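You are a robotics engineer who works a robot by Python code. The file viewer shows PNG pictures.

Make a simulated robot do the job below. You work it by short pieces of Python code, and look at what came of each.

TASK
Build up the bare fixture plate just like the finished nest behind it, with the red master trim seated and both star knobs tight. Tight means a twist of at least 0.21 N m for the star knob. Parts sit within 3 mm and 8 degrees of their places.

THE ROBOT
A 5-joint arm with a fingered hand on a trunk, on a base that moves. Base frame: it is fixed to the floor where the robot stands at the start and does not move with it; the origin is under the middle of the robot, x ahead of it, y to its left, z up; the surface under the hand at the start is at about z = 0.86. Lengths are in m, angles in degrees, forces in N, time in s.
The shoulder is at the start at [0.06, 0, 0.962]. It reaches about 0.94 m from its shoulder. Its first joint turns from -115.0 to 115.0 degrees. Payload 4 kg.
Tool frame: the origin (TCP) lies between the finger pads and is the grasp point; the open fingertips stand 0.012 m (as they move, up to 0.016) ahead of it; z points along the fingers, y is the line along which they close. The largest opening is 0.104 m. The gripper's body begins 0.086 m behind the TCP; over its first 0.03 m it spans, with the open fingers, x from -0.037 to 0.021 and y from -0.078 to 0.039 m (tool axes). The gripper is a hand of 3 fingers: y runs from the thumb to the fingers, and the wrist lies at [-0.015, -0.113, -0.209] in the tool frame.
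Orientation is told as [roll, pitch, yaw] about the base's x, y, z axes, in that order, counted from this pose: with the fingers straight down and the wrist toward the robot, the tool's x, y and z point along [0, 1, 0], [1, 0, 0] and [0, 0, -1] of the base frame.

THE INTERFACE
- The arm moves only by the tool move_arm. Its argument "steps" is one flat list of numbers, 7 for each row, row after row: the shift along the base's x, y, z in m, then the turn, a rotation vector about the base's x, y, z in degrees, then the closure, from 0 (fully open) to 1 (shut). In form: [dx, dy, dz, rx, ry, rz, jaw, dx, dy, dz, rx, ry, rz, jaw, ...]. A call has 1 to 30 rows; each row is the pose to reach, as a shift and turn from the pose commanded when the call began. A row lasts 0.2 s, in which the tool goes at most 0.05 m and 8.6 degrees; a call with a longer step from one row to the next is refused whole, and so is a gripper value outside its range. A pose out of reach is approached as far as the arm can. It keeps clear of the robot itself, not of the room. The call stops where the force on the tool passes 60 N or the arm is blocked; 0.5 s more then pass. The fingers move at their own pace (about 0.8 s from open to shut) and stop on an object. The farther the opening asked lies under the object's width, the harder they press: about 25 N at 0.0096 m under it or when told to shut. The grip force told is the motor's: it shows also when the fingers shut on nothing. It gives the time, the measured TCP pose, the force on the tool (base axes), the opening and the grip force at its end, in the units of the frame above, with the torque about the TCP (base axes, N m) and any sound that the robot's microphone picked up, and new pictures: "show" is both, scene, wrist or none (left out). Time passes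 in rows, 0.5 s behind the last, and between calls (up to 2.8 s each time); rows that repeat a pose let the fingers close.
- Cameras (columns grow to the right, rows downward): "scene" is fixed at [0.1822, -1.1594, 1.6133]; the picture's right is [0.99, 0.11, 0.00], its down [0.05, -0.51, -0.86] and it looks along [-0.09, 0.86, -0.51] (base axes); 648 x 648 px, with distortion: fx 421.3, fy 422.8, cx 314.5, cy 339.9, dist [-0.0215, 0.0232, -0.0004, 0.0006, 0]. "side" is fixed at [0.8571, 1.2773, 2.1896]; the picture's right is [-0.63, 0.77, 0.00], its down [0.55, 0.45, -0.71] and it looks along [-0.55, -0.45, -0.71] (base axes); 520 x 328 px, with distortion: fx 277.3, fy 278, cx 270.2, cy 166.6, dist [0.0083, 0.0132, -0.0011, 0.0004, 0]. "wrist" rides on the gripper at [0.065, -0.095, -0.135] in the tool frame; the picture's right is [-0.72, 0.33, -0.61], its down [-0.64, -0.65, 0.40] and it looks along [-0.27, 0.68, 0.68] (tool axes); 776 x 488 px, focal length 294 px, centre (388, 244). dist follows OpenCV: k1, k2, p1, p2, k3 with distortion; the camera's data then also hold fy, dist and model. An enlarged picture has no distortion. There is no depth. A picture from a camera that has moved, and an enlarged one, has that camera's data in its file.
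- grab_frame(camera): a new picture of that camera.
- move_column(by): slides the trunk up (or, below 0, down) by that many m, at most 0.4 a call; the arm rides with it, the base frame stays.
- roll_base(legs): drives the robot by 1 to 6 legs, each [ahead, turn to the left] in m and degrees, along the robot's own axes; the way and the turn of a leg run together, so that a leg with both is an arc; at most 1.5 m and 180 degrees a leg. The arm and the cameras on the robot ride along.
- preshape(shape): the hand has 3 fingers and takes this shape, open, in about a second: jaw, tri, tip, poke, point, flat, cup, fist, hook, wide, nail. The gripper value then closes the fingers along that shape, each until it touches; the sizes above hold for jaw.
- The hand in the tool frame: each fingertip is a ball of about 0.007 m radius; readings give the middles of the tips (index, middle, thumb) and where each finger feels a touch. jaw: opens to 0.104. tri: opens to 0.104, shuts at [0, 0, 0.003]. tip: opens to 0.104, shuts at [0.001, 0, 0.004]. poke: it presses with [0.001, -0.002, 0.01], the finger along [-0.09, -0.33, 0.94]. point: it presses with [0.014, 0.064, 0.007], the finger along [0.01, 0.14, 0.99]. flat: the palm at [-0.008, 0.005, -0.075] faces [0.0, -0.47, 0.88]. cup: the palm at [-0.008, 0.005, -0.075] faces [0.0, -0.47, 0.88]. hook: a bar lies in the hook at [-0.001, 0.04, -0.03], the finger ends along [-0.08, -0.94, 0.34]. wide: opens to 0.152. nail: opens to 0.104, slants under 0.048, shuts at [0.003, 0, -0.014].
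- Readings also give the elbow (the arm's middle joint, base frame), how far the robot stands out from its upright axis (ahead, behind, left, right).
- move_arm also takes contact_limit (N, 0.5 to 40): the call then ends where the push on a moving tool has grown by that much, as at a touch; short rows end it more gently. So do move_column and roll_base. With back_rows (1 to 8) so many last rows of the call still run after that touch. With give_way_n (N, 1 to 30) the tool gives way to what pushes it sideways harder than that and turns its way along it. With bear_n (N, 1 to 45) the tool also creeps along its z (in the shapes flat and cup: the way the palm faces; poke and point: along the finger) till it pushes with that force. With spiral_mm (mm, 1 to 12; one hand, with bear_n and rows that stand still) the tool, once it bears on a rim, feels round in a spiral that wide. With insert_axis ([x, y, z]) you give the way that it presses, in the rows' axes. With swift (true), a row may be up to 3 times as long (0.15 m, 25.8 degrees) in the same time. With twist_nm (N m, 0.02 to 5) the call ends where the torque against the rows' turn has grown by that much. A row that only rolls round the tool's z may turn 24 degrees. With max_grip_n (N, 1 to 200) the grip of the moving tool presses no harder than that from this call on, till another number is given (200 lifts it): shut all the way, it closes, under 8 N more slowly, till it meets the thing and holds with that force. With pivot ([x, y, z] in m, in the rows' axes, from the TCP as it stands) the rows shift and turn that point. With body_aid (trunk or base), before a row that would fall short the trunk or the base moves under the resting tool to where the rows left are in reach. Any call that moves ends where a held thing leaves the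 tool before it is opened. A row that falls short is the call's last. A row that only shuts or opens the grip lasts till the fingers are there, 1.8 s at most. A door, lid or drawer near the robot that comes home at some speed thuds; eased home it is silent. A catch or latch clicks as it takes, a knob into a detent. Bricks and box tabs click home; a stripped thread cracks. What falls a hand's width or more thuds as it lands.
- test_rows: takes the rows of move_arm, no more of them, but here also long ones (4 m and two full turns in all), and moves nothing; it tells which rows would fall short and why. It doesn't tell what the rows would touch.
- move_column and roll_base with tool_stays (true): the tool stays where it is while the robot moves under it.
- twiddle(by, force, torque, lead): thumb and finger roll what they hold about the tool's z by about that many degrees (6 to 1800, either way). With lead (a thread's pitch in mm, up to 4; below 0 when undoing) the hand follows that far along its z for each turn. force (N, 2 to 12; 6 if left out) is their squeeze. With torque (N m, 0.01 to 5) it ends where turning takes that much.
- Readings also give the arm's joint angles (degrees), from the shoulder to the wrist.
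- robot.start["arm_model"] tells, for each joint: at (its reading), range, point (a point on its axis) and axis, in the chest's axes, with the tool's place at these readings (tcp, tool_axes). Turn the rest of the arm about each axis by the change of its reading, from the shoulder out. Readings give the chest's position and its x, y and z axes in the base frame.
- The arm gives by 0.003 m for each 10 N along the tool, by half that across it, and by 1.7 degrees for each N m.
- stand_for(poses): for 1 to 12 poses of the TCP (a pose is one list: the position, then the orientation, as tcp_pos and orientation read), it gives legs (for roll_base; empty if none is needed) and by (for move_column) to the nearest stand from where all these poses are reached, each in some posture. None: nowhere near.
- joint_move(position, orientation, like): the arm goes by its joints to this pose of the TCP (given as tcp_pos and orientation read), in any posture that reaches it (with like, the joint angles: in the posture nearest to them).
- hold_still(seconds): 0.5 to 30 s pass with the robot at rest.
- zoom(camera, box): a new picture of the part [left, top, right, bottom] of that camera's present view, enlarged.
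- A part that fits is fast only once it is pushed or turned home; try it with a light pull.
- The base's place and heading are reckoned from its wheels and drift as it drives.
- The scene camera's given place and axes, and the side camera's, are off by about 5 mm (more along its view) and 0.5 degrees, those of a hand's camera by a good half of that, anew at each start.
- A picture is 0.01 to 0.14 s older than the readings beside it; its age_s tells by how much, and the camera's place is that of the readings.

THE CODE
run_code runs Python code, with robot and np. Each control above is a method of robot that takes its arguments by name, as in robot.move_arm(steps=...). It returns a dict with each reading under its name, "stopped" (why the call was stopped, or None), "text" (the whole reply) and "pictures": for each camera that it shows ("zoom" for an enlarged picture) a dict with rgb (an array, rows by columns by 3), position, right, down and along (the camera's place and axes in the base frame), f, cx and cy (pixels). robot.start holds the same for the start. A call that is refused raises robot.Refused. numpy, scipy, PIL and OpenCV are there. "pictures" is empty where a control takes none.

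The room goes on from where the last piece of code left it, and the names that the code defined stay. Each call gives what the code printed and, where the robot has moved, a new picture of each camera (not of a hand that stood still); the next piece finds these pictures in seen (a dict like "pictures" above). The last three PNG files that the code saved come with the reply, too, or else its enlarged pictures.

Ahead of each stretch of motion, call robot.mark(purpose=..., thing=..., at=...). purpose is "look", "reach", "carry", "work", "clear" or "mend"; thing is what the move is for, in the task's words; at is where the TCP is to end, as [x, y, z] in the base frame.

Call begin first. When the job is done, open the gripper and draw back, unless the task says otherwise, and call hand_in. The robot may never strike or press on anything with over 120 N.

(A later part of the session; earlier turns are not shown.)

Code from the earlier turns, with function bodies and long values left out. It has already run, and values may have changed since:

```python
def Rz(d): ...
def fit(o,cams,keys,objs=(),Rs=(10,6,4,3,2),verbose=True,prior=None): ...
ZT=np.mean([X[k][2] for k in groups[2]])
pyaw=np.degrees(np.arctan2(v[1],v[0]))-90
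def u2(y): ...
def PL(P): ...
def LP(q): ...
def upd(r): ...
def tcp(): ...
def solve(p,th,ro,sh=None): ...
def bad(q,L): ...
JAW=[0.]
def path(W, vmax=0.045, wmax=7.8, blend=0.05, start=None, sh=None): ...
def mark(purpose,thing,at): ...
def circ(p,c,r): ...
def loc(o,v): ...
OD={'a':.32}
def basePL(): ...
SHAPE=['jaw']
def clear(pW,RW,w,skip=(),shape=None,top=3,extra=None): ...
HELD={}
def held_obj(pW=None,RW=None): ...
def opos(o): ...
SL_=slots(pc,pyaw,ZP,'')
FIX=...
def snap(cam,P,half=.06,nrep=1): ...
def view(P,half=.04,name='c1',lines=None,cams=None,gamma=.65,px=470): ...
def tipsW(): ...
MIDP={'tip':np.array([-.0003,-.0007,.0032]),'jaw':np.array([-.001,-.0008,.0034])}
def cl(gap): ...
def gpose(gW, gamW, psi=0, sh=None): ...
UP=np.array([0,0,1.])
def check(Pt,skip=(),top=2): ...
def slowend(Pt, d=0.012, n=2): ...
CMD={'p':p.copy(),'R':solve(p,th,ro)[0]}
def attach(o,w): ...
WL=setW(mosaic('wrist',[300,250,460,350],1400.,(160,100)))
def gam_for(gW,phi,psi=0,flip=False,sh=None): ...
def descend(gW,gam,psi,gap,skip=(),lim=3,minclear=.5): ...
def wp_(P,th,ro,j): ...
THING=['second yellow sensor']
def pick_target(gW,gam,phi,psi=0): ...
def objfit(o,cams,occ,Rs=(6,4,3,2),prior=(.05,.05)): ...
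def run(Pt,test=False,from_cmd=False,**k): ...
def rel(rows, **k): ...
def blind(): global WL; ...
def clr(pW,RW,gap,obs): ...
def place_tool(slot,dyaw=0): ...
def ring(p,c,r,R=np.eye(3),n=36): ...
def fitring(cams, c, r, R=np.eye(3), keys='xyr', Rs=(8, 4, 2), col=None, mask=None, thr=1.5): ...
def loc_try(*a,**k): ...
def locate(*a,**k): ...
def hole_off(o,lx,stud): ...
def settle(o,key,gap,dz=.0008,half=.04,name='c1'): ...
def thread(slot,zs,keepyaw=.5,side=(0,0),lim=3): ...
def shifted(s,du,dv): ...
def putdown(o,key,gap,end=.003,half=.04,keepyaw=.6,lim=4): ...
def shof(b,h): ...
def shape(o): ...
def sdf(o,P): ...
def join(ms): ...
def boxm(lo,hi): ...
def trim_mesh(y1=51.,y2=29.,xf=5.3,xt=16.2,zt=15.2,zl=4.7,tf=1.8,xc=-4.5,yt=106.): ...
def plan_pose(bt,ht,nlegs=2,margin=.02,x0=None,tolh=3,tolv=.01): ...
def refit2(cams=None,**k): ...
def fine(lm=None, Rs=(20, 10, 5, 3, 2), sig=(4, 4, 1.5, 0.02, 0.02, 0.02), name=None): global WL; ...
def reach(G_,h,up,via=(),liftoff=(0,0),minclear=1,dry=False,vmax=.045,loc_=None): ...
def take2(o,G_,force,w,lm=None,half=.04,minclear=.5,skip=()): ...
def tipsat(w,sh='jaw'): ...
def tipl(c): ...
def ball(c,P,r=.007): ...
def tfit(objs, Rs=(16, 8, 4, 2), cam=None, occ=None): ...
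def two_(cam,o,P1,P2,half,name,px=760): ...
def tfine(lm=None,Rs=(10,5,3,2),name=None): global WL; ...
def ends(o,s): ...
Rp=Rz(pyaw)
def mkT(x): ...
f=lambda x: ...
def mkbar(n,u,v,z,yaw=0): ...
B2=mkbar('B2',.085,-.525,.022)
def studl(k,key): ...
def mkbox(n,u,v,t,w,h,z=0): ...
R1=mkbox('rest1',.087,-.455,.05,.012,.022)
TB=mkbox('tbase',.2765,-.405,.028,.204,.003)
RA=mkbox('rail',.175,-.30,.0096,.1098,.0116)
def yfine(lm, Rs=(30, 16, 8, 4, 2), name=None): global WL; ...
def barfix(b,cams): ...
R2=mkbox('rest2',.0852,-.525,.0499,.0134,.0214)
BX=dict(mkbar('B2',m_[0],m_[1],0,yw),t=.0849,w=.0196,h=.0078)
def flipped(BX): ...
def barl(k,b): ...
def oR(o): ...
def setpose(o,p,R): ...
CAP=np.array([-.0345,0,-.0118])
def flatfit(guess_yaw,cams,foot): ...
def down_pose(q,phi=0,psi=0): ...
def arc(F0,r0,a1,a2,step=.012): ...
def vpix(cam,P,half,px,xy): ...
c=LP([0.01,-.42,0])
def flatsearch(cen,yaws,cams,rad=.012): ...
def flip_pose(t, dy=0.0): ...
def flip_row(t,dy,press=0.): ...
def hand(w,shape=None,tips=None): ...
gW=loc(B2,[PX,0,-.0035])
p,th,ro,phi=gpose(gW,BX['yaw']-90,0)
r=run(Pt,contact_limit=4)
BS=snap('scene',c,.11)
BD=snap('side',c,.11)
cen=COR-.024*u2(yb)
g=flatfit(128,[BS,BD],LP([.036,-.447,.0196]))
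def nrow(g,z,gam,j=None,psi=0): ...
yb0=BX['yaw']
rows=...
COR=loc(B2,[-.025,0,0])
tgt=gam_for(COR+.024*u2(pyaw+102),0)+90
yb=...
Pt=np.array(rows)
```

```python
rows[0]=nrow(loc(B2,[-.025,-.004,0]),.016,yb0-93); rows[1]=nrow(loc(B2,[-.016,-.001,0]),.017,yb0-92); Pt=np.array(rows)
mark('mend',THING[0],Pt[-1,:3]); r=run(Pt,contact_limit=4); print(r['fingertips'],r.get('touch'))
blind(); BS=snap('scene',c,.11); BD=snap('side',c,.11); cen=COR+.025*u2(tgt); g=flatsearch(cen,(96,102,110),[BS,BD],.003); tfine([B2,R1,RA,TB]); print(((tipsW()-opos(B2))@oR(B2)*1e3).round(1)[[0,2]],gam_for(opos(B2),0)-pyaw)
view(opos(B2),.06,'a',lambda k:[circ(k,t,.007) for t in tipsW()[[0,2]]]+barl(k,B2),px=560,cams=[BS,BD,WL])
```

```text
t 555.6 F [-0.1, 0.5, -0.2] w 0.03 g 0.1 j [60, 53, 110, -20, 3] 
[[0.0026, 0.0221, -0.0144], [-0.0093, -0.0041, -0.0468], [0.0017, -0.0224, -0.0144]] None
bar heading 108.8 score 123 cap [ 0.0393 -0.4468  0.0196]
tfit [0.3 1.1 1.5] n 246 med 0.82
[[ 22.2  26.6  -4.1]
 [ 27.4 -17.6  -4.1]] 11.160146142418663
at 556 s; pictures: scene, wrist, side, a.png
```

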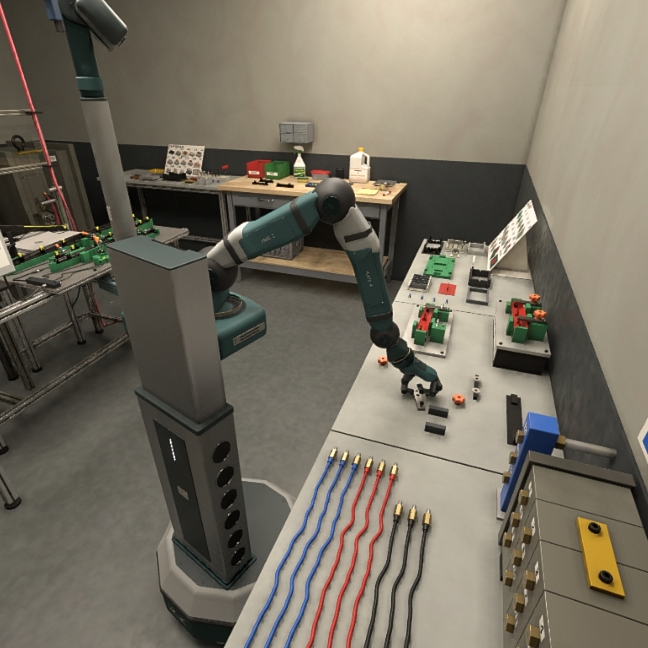

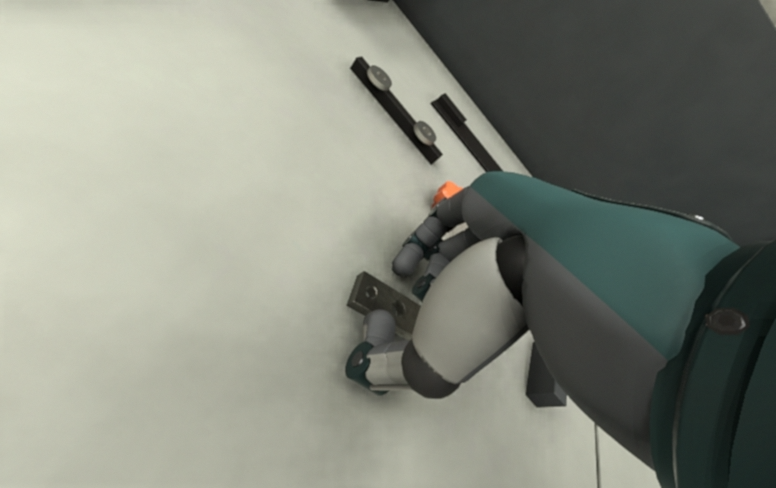

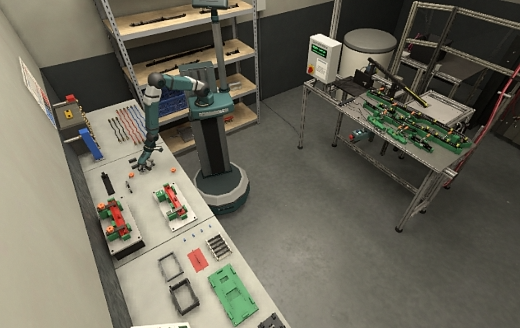

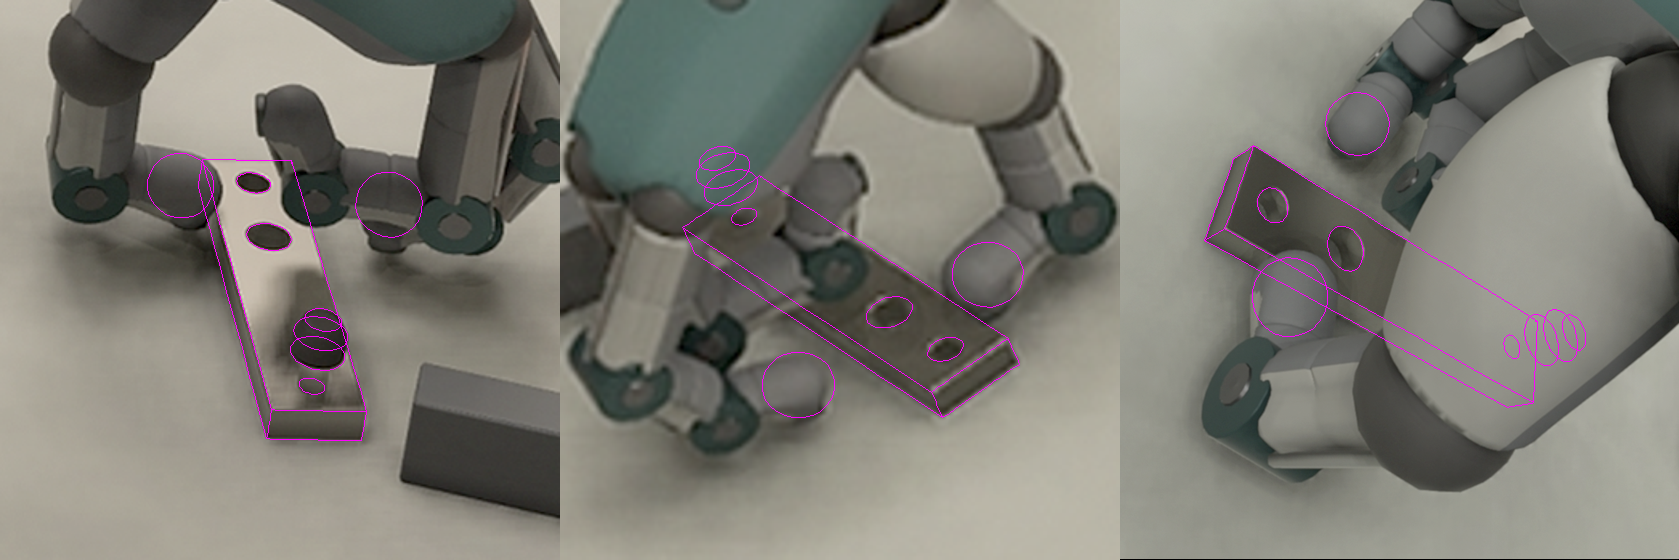

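```python
yb=BX['yaw']; rows=[nrow(loc(B2,[x,y,0]),z,yb-90-d) for x,y,z,d in((.02,.002,.012,5),(.009,.0005,.012,2),(0,.0005,.0115,0),(-.0015,.0005,.0105,0),(-.0015,.0005,.0092,0),(-.0015,.0005,.008,0),(-.0015,.0005,.007,0),(-.0015,.0005,.006,0),(-.0015,.0005,.005,0),(-.0015,.0005,.004,0))]
Pt=np.array(rows); mark('mend',THING[0],Pt[-4,:3]); r=run(Pt,contact_limit=2.5); print(r['fingertips'],r.get('touch'))
tfine([B2,R1,RA,TB]); print(((tipsW()-opos(B2))@oR(B2)*1e3).round(1)[[0,2]])
view(opos(B2),.06,'a',lambda k:[circ(k,t,.007) for t in tipsW()[[0,2]]]+barl(k,B2),px=560)
```

```text
t 558.1 F [-1.1, 0.2, 2.9] w 0.0291 g 0.1 j [62, 53, 110, -21, -9] STOP stopped in row 8: the force on the tool changed by as much as was aske
[[0.0024, 0.0212, -0.014], [-0.0093, -0.0041, -0.0468], [0.0017, -0.0224, -0.0144]] [[0.0059, 0.0174, -0.0072], None, None]
tfit [-0.4 -0.3 -0.3] n 262 med 0.47
[[ -1.3  22.6  -0.8]
 [ -1.8 -21.   -1. ]]
at 558 s; pictures: scene, wrist, side, a.png
```

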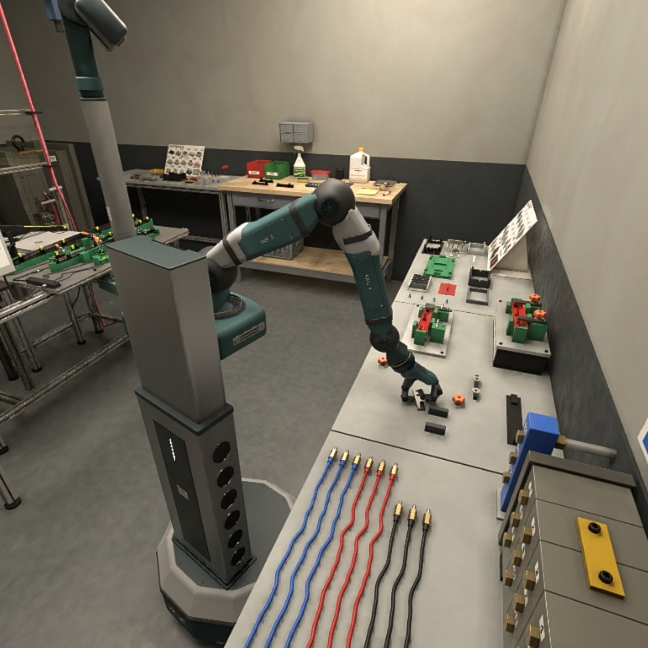

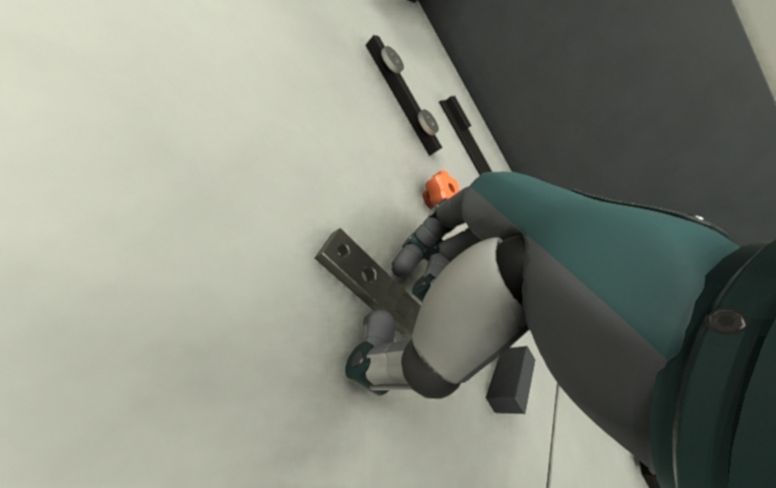

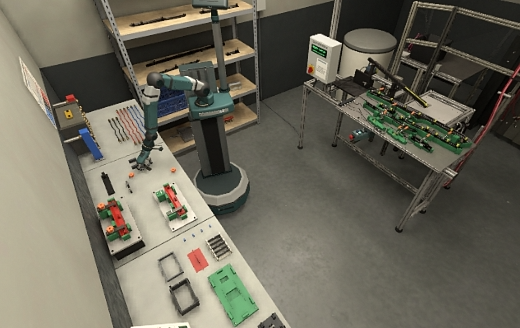

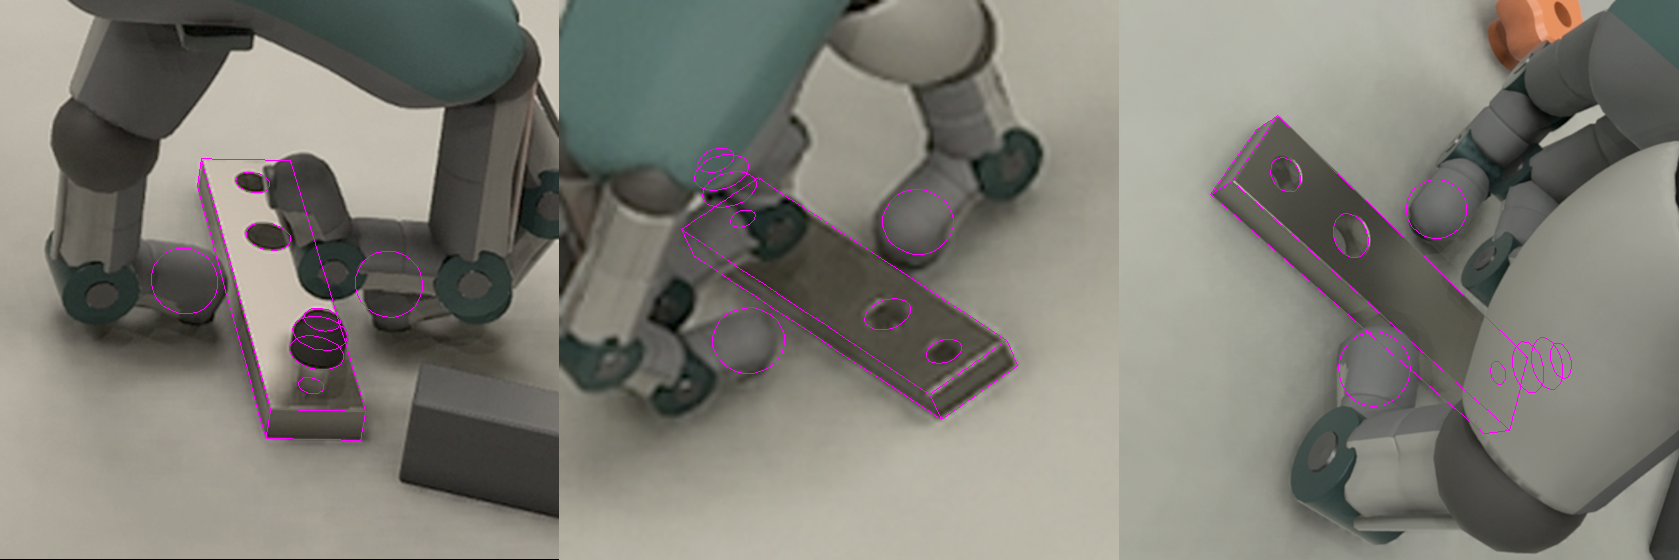

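```python
r=upd(robot.move_arm(steps=[0,0,0,0,0,0,1]*3,max_grip_n=6,bear_n=3)); JAW[0]=1.; CMD.clear(); print(r['text'][:620])
blind(); BS=snap('scene',c,.11); BD=snap('side',c,.11); objfit(B2,[BS,BD,WL],[R1,R2]); attach(B2,.0196); print(((tipsW()-opos(B2))@oR(B2)*1e3).round(1)[[0,2]],PL(opos(B2)),(oR(B2).T@Rp).round(3))
view(opos(B2),.06,'a',lambda k:[circ(k,t,.007) for t in tipsW()[[0,2]]]+barl(k,B2),px=560,cams=[BS,BD,WL])
```

```text
time_s: 560.1
tcp_pos: [0.3646, -0.238, 0.8542]
orientation: [-5.4, -0.4, -1.9]
wrist_force: [-1.3, -0.7, 3.4]
mean force: [-1.16, -0.33, 2.97]
ft_torque: [0.04, -0.03, -0.01]
gripper_width: 0.0144
grasp_force: 5.7
shape: nail
fingertips: [[0.0042, 0.0119, -0.0136], [-0.009, -0.0048, -0.0554], [0.0025, -0.0197, -0.0146]]
touch: [[0.0018, 0.008, -0.0099], -, [0.0013, -0.013, -0.0122]]
joint angles: [61.8, 53.3, 0.0, 109.6, 0.0, -20.6, -8.8]
elbow: [0.1135, -0.2079, 1.3916]
joints allow a turn about the tool's z of: [0.0, 0.0]
trunk travel left (down, up): [-0.731, 0.259]
robot x, y, heading: [-0.216, -0.2074, 53.0
B2 n [99, 46, 119] med [0.17, 0.27, 0.31] hand shift [-0.1 -0.  -0.1]
[[  0.3  13.6  -0.7]
 [ -1.4 -18.   -1. ]] [ 0.0275 -0.4139  0.0076] [[-0.316  0.949 -0.005]
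 [ 0.948  0.316 -0.021]
 [-0.019 -0.012 -1.   ]]
at 560 s; pictures: scene, wrist, side, a.png
```

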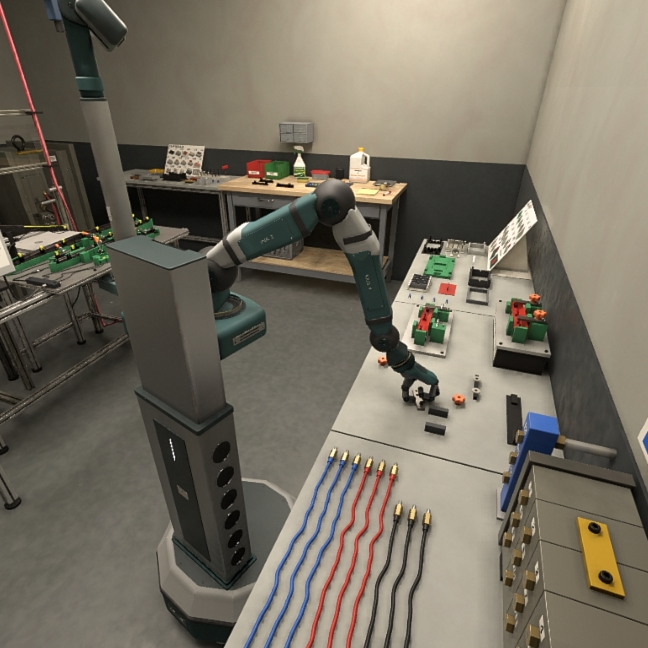

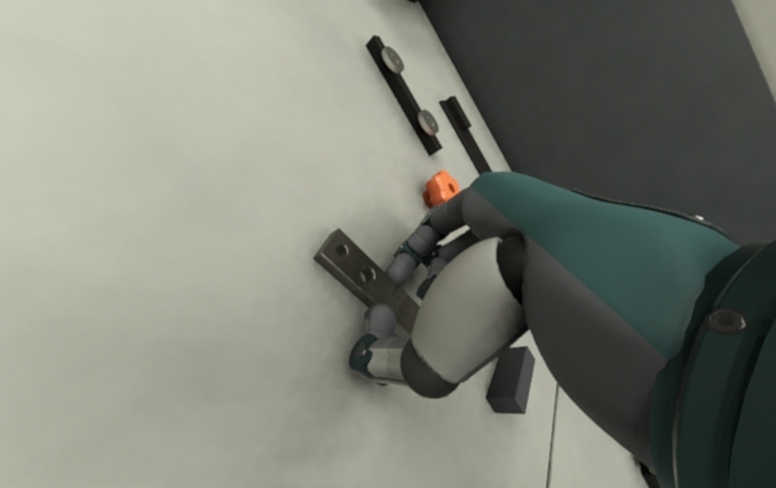

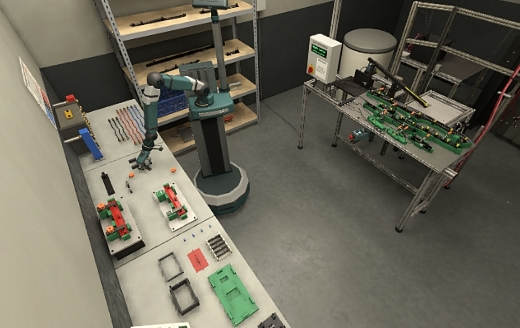

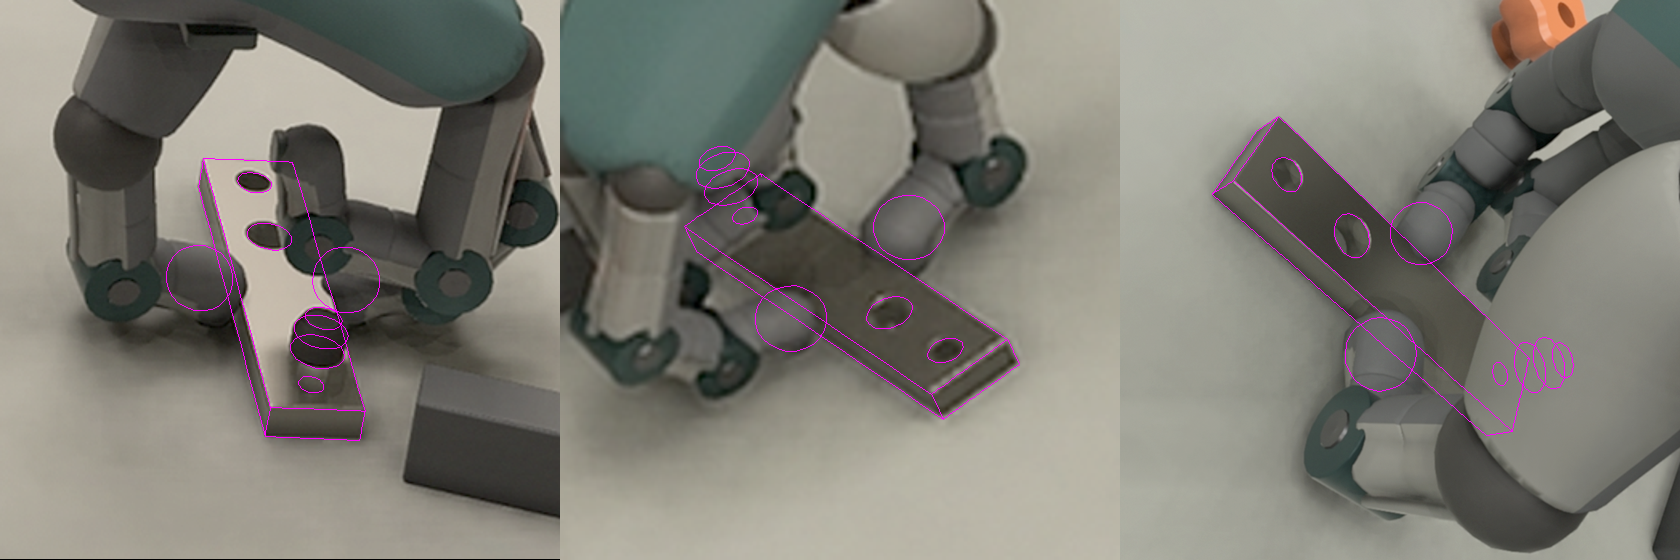

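```python
mark('mend',THING[0],tcp()[0]+UP*.01)
r=rel([(0,0,z) for z in(.002,.006,.010)]); print(r['fingertips'],r.get('touch'),r['wrist_force'])
blind(); BS=snap('scene',c,.11); BD=snap('side',c,.11)
view(opos(B2),.06,'a',None,px=560,cams=[BS,BD,WL])
```

```text
t 561.2 F [0.8, 0.0, -1.8] w 0.0141 g 5.6 j [62, 52, 110, -20, -9] 
[[0.0042, 0.0119, -0.0136], [-0.0087, -0.0026, -0.0591], [0.0025, -0.0197, -0.0146]] [[0.0026, 0.0063, -0.0121], None, [0.0019, -0.0124, -0.0112]] [0.8, 0.0, -1.8]
at 561 s; pictures: scene, wrist, side, a.png
```

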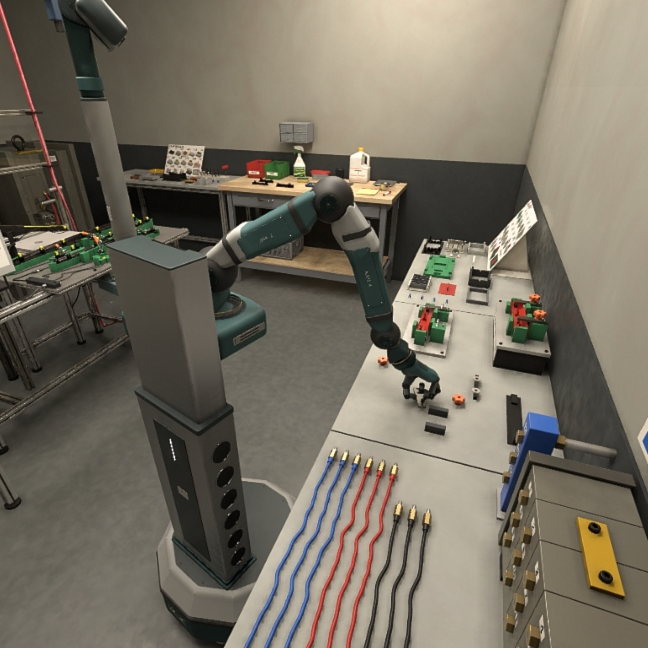

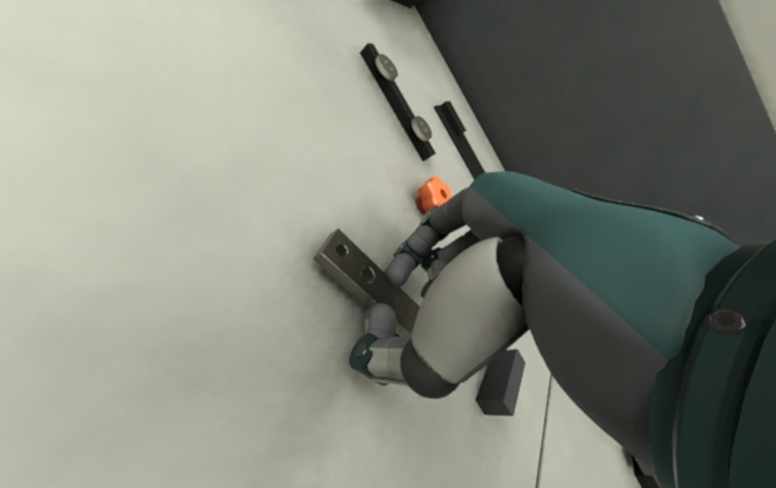

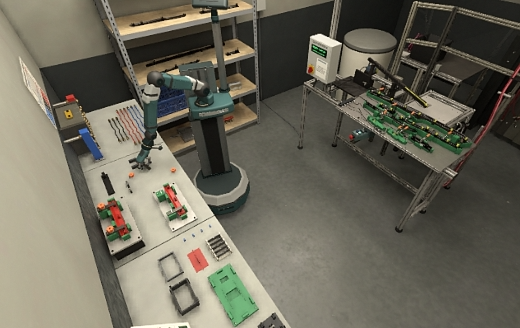

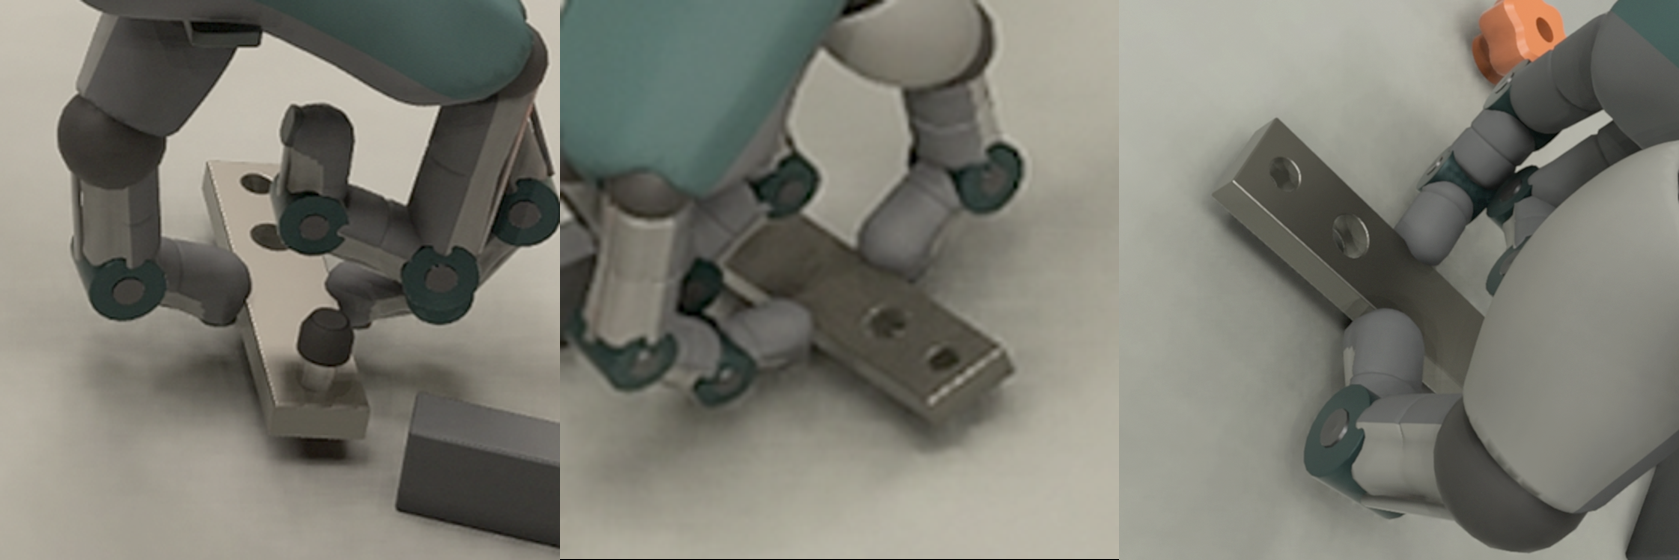

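```python
held_obj(); objfit(B2,[BS,BD,WL],[R1,R2]); attach(B2,.0196); q=PL(loc(B2,[-.0015,0,.0078])); print(q,(oR(B2).T@Rp).round(3))
d=np.array([.080,-.455,.0214])-q; print(d); assert .012<d[2]<.018
rows=[(0,0,.006),(0,0,.014),(d[0]*.08,d[1]*.08,d[2]+.007),(d[0]*.28,d[1]*.28,d[2]+.009),(d[0]*.52,d[1]*.52,d[2]+.009),(d[0]*.75,d[1]*.75,d[2]+.008),(d[0]*.92,d[1]*.92,d[2]+.007),(d[0],d[1],d[2]+.005),(d[0],d[1],d[2]+.0025)]
mark('mend',THING[0],tcp()[0]+Rz(pyaw-OD['a'])@d); r=rel(rows); print(r['fingertips'],r.get('touch')); assert not r['stopped']
blind(); c=LP([.07,-.45,.02]); BS=snap('scene',c,.08); BD=snap('side',c,.08); objfit(B2,[BS,BD,WL],[R1,R2],Rs=(12,8,4,2)); attach(B2,.0196); q=PL(loc(B2,[-.0015,0,.0078])); print(q,(oR(B2).T@Rp).round(3))
view(opos(B2),.06,'a',lambda k:barl(k,B2),px=560,cams=[BS,BD,WL])
```

```text
B2 n [92, 45, 106] med [0.15, 0.6, 0.22] hand shift [0.3 0.3 0.2]
[ 0.0292 -0.4154  0.0077] [[-0.317  0.948 -0.012]
 [ 0.947  0.316 -0.049]
 [-0.043 -0.027 -0.999]]
[ 0.0508 -0.0396  0.0137]
t 563.3 F [-0.2, -0.1, -1.3] w 0.0137 g 6.2 j [67, 53, 102, -12, -9] 
[[0.0042, 0.0119, -0.0136], [-0.0086, -0.0022, -0.0596], [0.0025, -0.0197, -0.0146]] [[0.0024, 0.0067, -0.0115], None, [0.0022, -0.013, -0.0119]]
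B2 n [98, 44, 116] med [0.27, 0.27, 0.37] hand shift [-1.1 -0.6 -0.5]
[ 0.0792 -0.4549  0.0244] [[-0.245  0.969 -0.007]
 [ 0.969  0.245 -0.028]
 [-0.026 -0.014 -1.   ]]
at 563 s; pictures: scene, wrist, side, a.png
```

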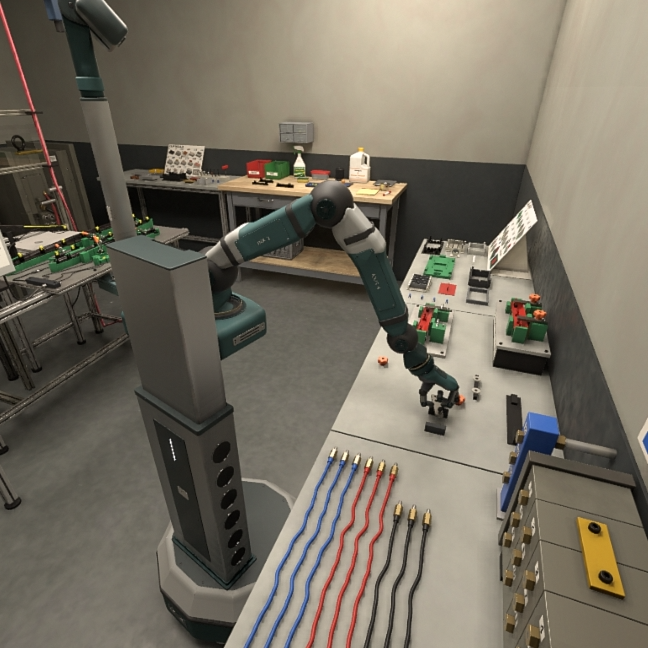

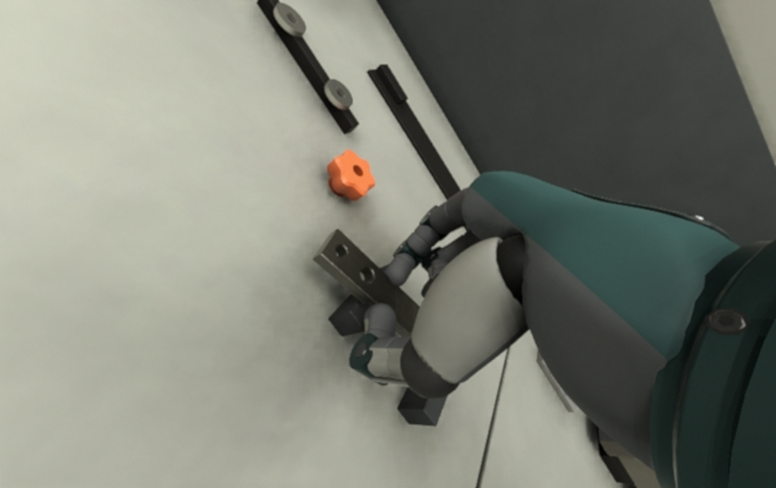

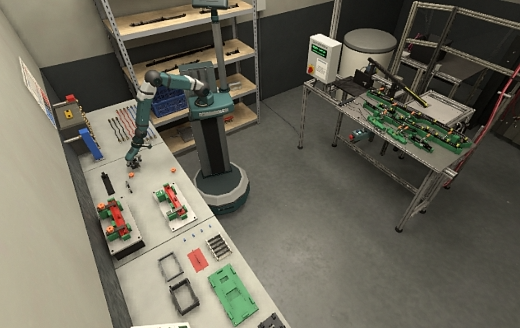

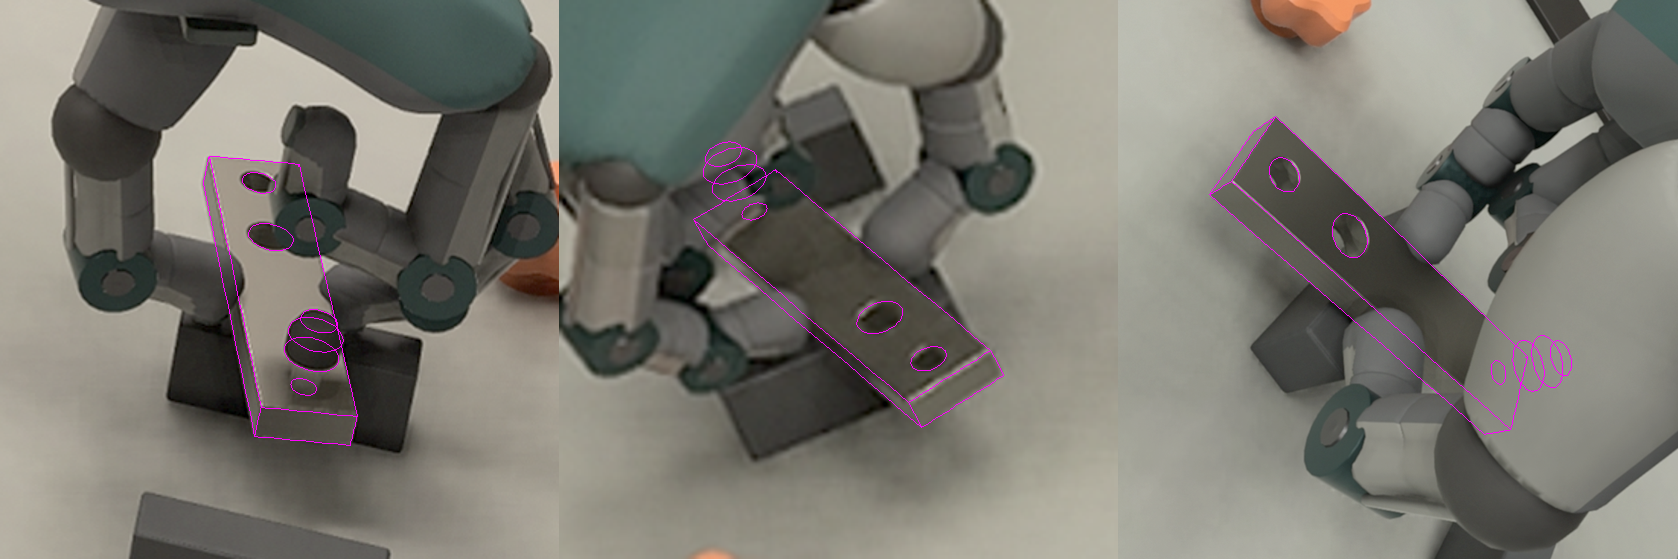

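```python
r=rel([(0,0,-z) for z in(.0012,.0022,.0032)],contact_limit=2); print(r['wrist_force'])
r=rel([(0,0,0,cl(.026)),(0,0,.0003,cl(.030)),(0,0,.001,cl(.032)),(0,0,.008,cl(.032)),(0,0,.022,cl(.032)),(0,0,.038,cl(.032)),(0,0,.046,cl(.032))]); HELD.clear()
r=upd(robot.preshape(shape='tip')); JAW[0]=0.; SHAPE[0]='tip'; print(r['fingertips'])
blind(); BS=snap('scene',c,.08); BD=snap('side',c,.08)
BX.update(z=ZT+.0214); p=opos(B2); BX.update(x=p[0],y=p[1],yaw=pyaw+104,R=None); fit(BX,[BS,BD],['x','y','z','yaw'],[R1,R2],Rs=(12,8,4,2)); B2.update(flipped(BX)); g=loc(B2,CAP); FIX['foot'].update(x=g[0],y=g[1],z=BX['z']+.008); print(PL(opos(BX)),BX['yaw']-pyaw)
tfine([B2,R1,R2,RA,TB],Rs=(16,8,4,2))
view(opos(B2),.06,'a',lambda k:barl(k,B2),px=560,cams=[BS,BD,WL])
```

```text
t 564.1 F [-0.2, -0.2, 0.2] w 0.0141 g 5.9 j [66, 53, 102, -13, -9] 
[-0.2, -0.2, 0.2]
t 566.7 F [-0.2, -0.2, 0.4] w 0.0321 g 0.0 j [67, 47, 104, -8, -9] 
[[0.0005, 0.0562, 0.0039], [-0.0093, -0.0037, -0.0472], [0.0014, -0.058, 0.002]]
B2 x=417.7 y=-263.3 z=882.5 yaw=89.1 | n [139, 68] med 0.25
[ 0.0791 -0.4526  0.0217] 103.8957534557586
tfit [2.4 1.1 0. ] n 440 med 0.52
at 582 s; pictures: scene, wrist, side, a.png
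```

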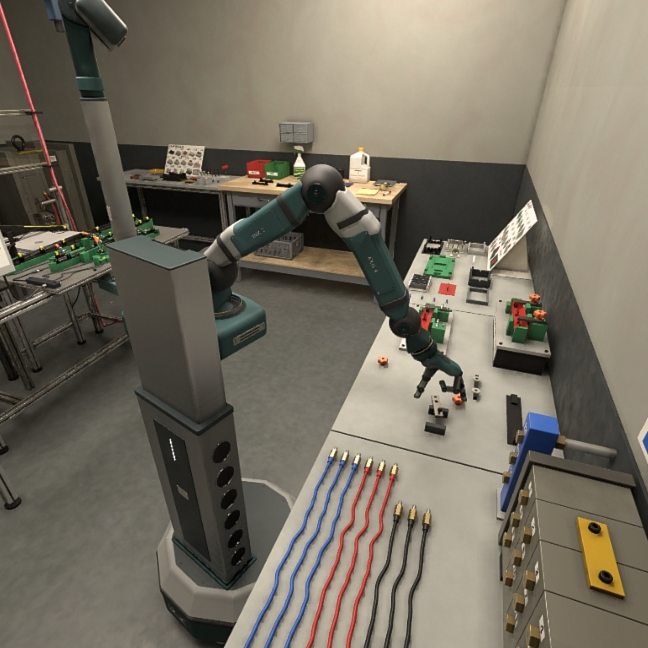

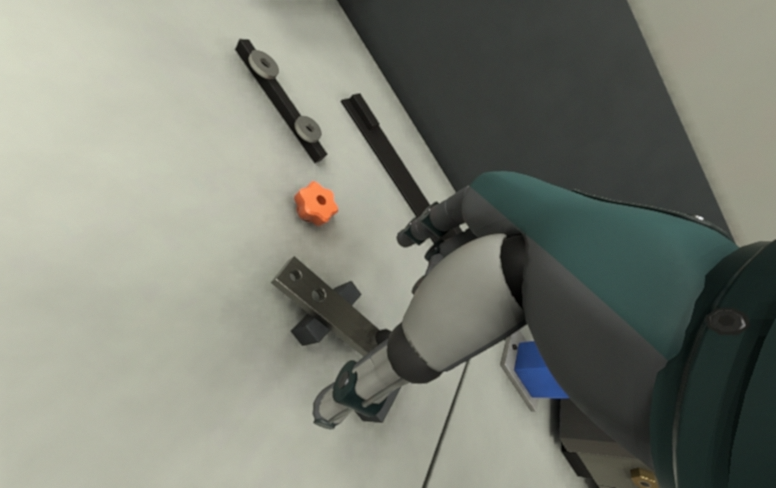

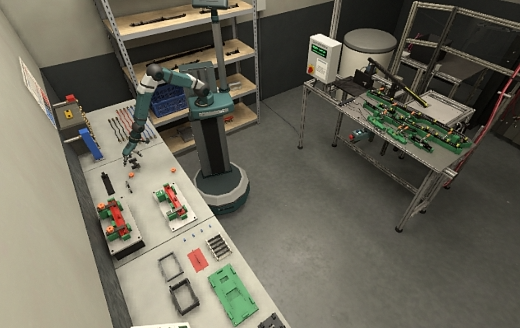

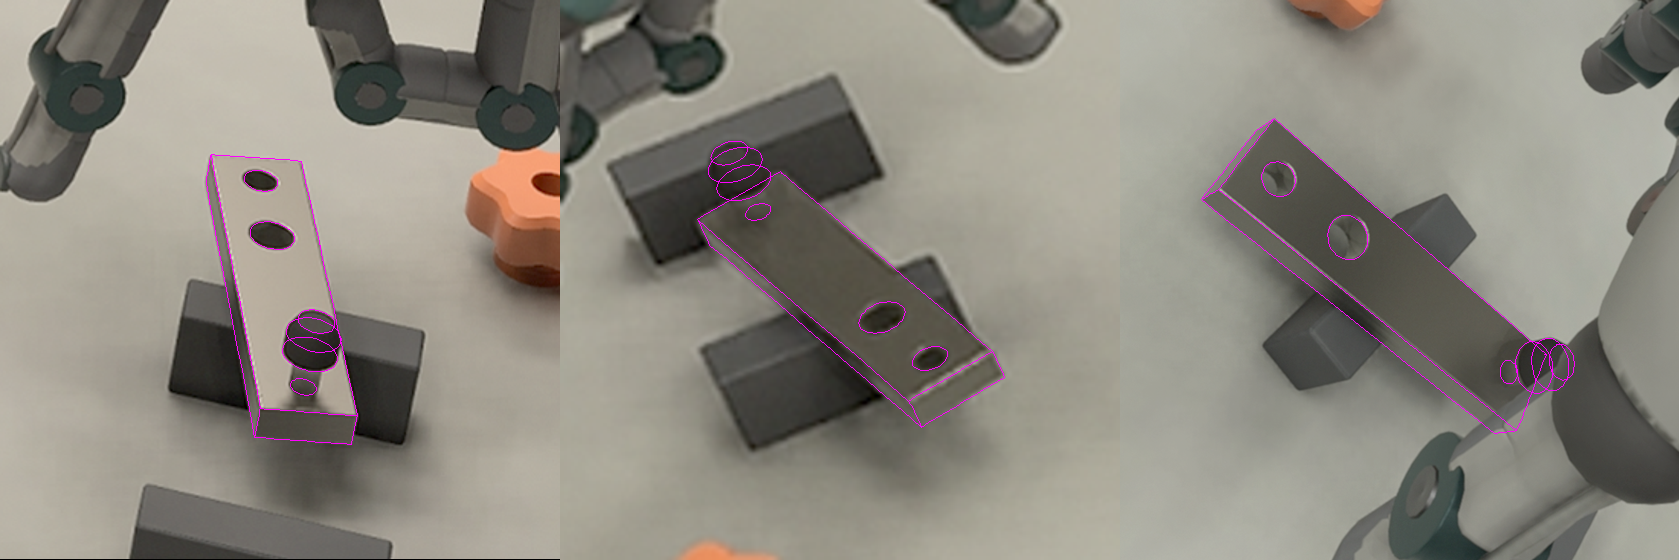

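```python
slot=SL_['barN']; gl=np.array([-.001,0,.004]); JAW[0]=0.
s=dict(slot); s['z']+=.006; gP=loc(s,gl); p,th,ro,phiP=gpose(gP,pyaw+90,0); print('place lean',phiP,solve(p,th,ro)[1:3],bad(*solve(p,th,ro)[1:3]))
for gap in(.02,.03): print(clear(*pick_target(gP,pyaw+90,phiP,0),gap,skip=('B2','foot'),top=5))
for dv_ in(-.05,-.1):
    b,h=basePL(); sh=shof(b+dv_*-1*-u2(h)[:2],h); p,th,ro,ph=gpose(gP,pyaw+90,0,sh); print(dv_,ph,clear(*pick_target(gP,pyaw+90,ph,0),.03,skip=('B2','foot'),top=3))
g2=LP([.028,-.388,.014])
for ph in(-30,-35,-40,-45): 
    ga=gam_for(g2,ph); print(ph,ga-pyaw,clear(*pick_target(g2,ga,ph,0),.03,skip=('B2','foot'),top=3))
```

```text
place lean -51.99953615710633 (array([ 29.6484,  56.1098,  96.8072, -33.4629, -64.8207]), np.float64(0.5167867320137722)) []
[(1.7, 'CH', 0), (5.4, 'G11', 0), (10.0, 'TR', 1), (12.4, 'studN', 0), (16.0, 'SH', 0)]
[(1.9, 'CH', 0), (3.7, 'G11', 0), (10.0, 'TR', 1), (16.0, 'SH', 0), (16.1, 'studN', 0)]
-0.05 -47.75464871854003 [(1.9, 'CH', 0), (3.7, 'G11', 0), (10.1, 'TR', 0)]
-0.1 -44.41847322215739 [(2.0, 'CH', 0), (3.8, 'G11', 0), (10.1, 'TR', 0)]
-30 50.770355778210366 [(5.9, 'table', 0), (56.3, 'bar1', 41), (68.0, 'K2', 0)]
-35 54.849723023417646 [(5.8, 'table', 0), (54.7, 'bar1', 41), (69.3, 'K2', 0)]
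-40 58.35678083054856 [(5.8, 'table', 0), (53.4, 'bar1', 41), (70.4, 'K2', 0)]
-45 61.34839229321021 [(5.7, 'table', 0), (52.3, 'bar1', 41), (71.4, 'K2', 0)]
at 582 s; pictures: none, as the robot has not moved
```

```python
PLOC=np.array([-.031,0,.0043]); gW=loc(B2,PLOC); G_=dict(g=gW,gam=BX['yaw']-90,psi=0,gap=.032)
p,th,ro,phi=gpose(gW,G_['gam'],0); j=cl(G_['gap']); print(phi)
Pt=slowend(path([wp_(p+UP*.036,th,ro,j),wp_(p+UP*.013,th,ro,j)],vmax=.02,blend=.012)); m,b=check(Pt); assert m>3 and not b
mark('mend',THING[0],p); r=run(Pt,max_grip_n=10); assert not r['stopped']; print(r['fingertips'])
tfine([B2,R1,R2,RA,TB],Rs=(16,8,4,2)); print(((tipsW()-opos(B2))@oR(B2)*1e3).round(1)[[0,2]])
r=descend(gW,G_['gam'],0,G_['gap'],skip=('foot',),minclear=1); assert not r['stopped']
tfine([B2,R1,RA,TB]); print(((tipsW()-opos(B2))@oR(B2)*1e3).round(1)[[0,2]])
view(gW,.045,'a',lambda k:[circ(k,t,.007) for t in tipsW()[[0,2]]]+barl(k,B2),px=560)
```

```text
-7.13944704926913
clear: bar1/36 foot/14 foot/11 B2/8
t 584.1 F [0.0, -0.8, -1.0] w 0.0377 g 2.8 j [69, 50, 103, -10, -12] 
[[0.0, 0.0237, 0.0036], [-0.0093, -0.0037, -0.0472], [0.0003, -0.029, 0.0029]]
tfit [-1.4  0.7 -0.7] n 528 med 0.7
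[[-29.6  23.1  -7.5]
 [-29.3 -29.6  -8.2]]
clear: B2/5 B2/6
t 585.0 F [0.8, 0.0, 0.0] w 0.033 g 0.1 j [69, 52, 102, -11, -12] 
tfit [-0.  -0.9  0.5] n 449 med 0.7
[[-31.6  22.8   4.6]
 [-30.9 -23.6   3.6]]
at 585 s; pictures: scene, wrist, side, a.png
```

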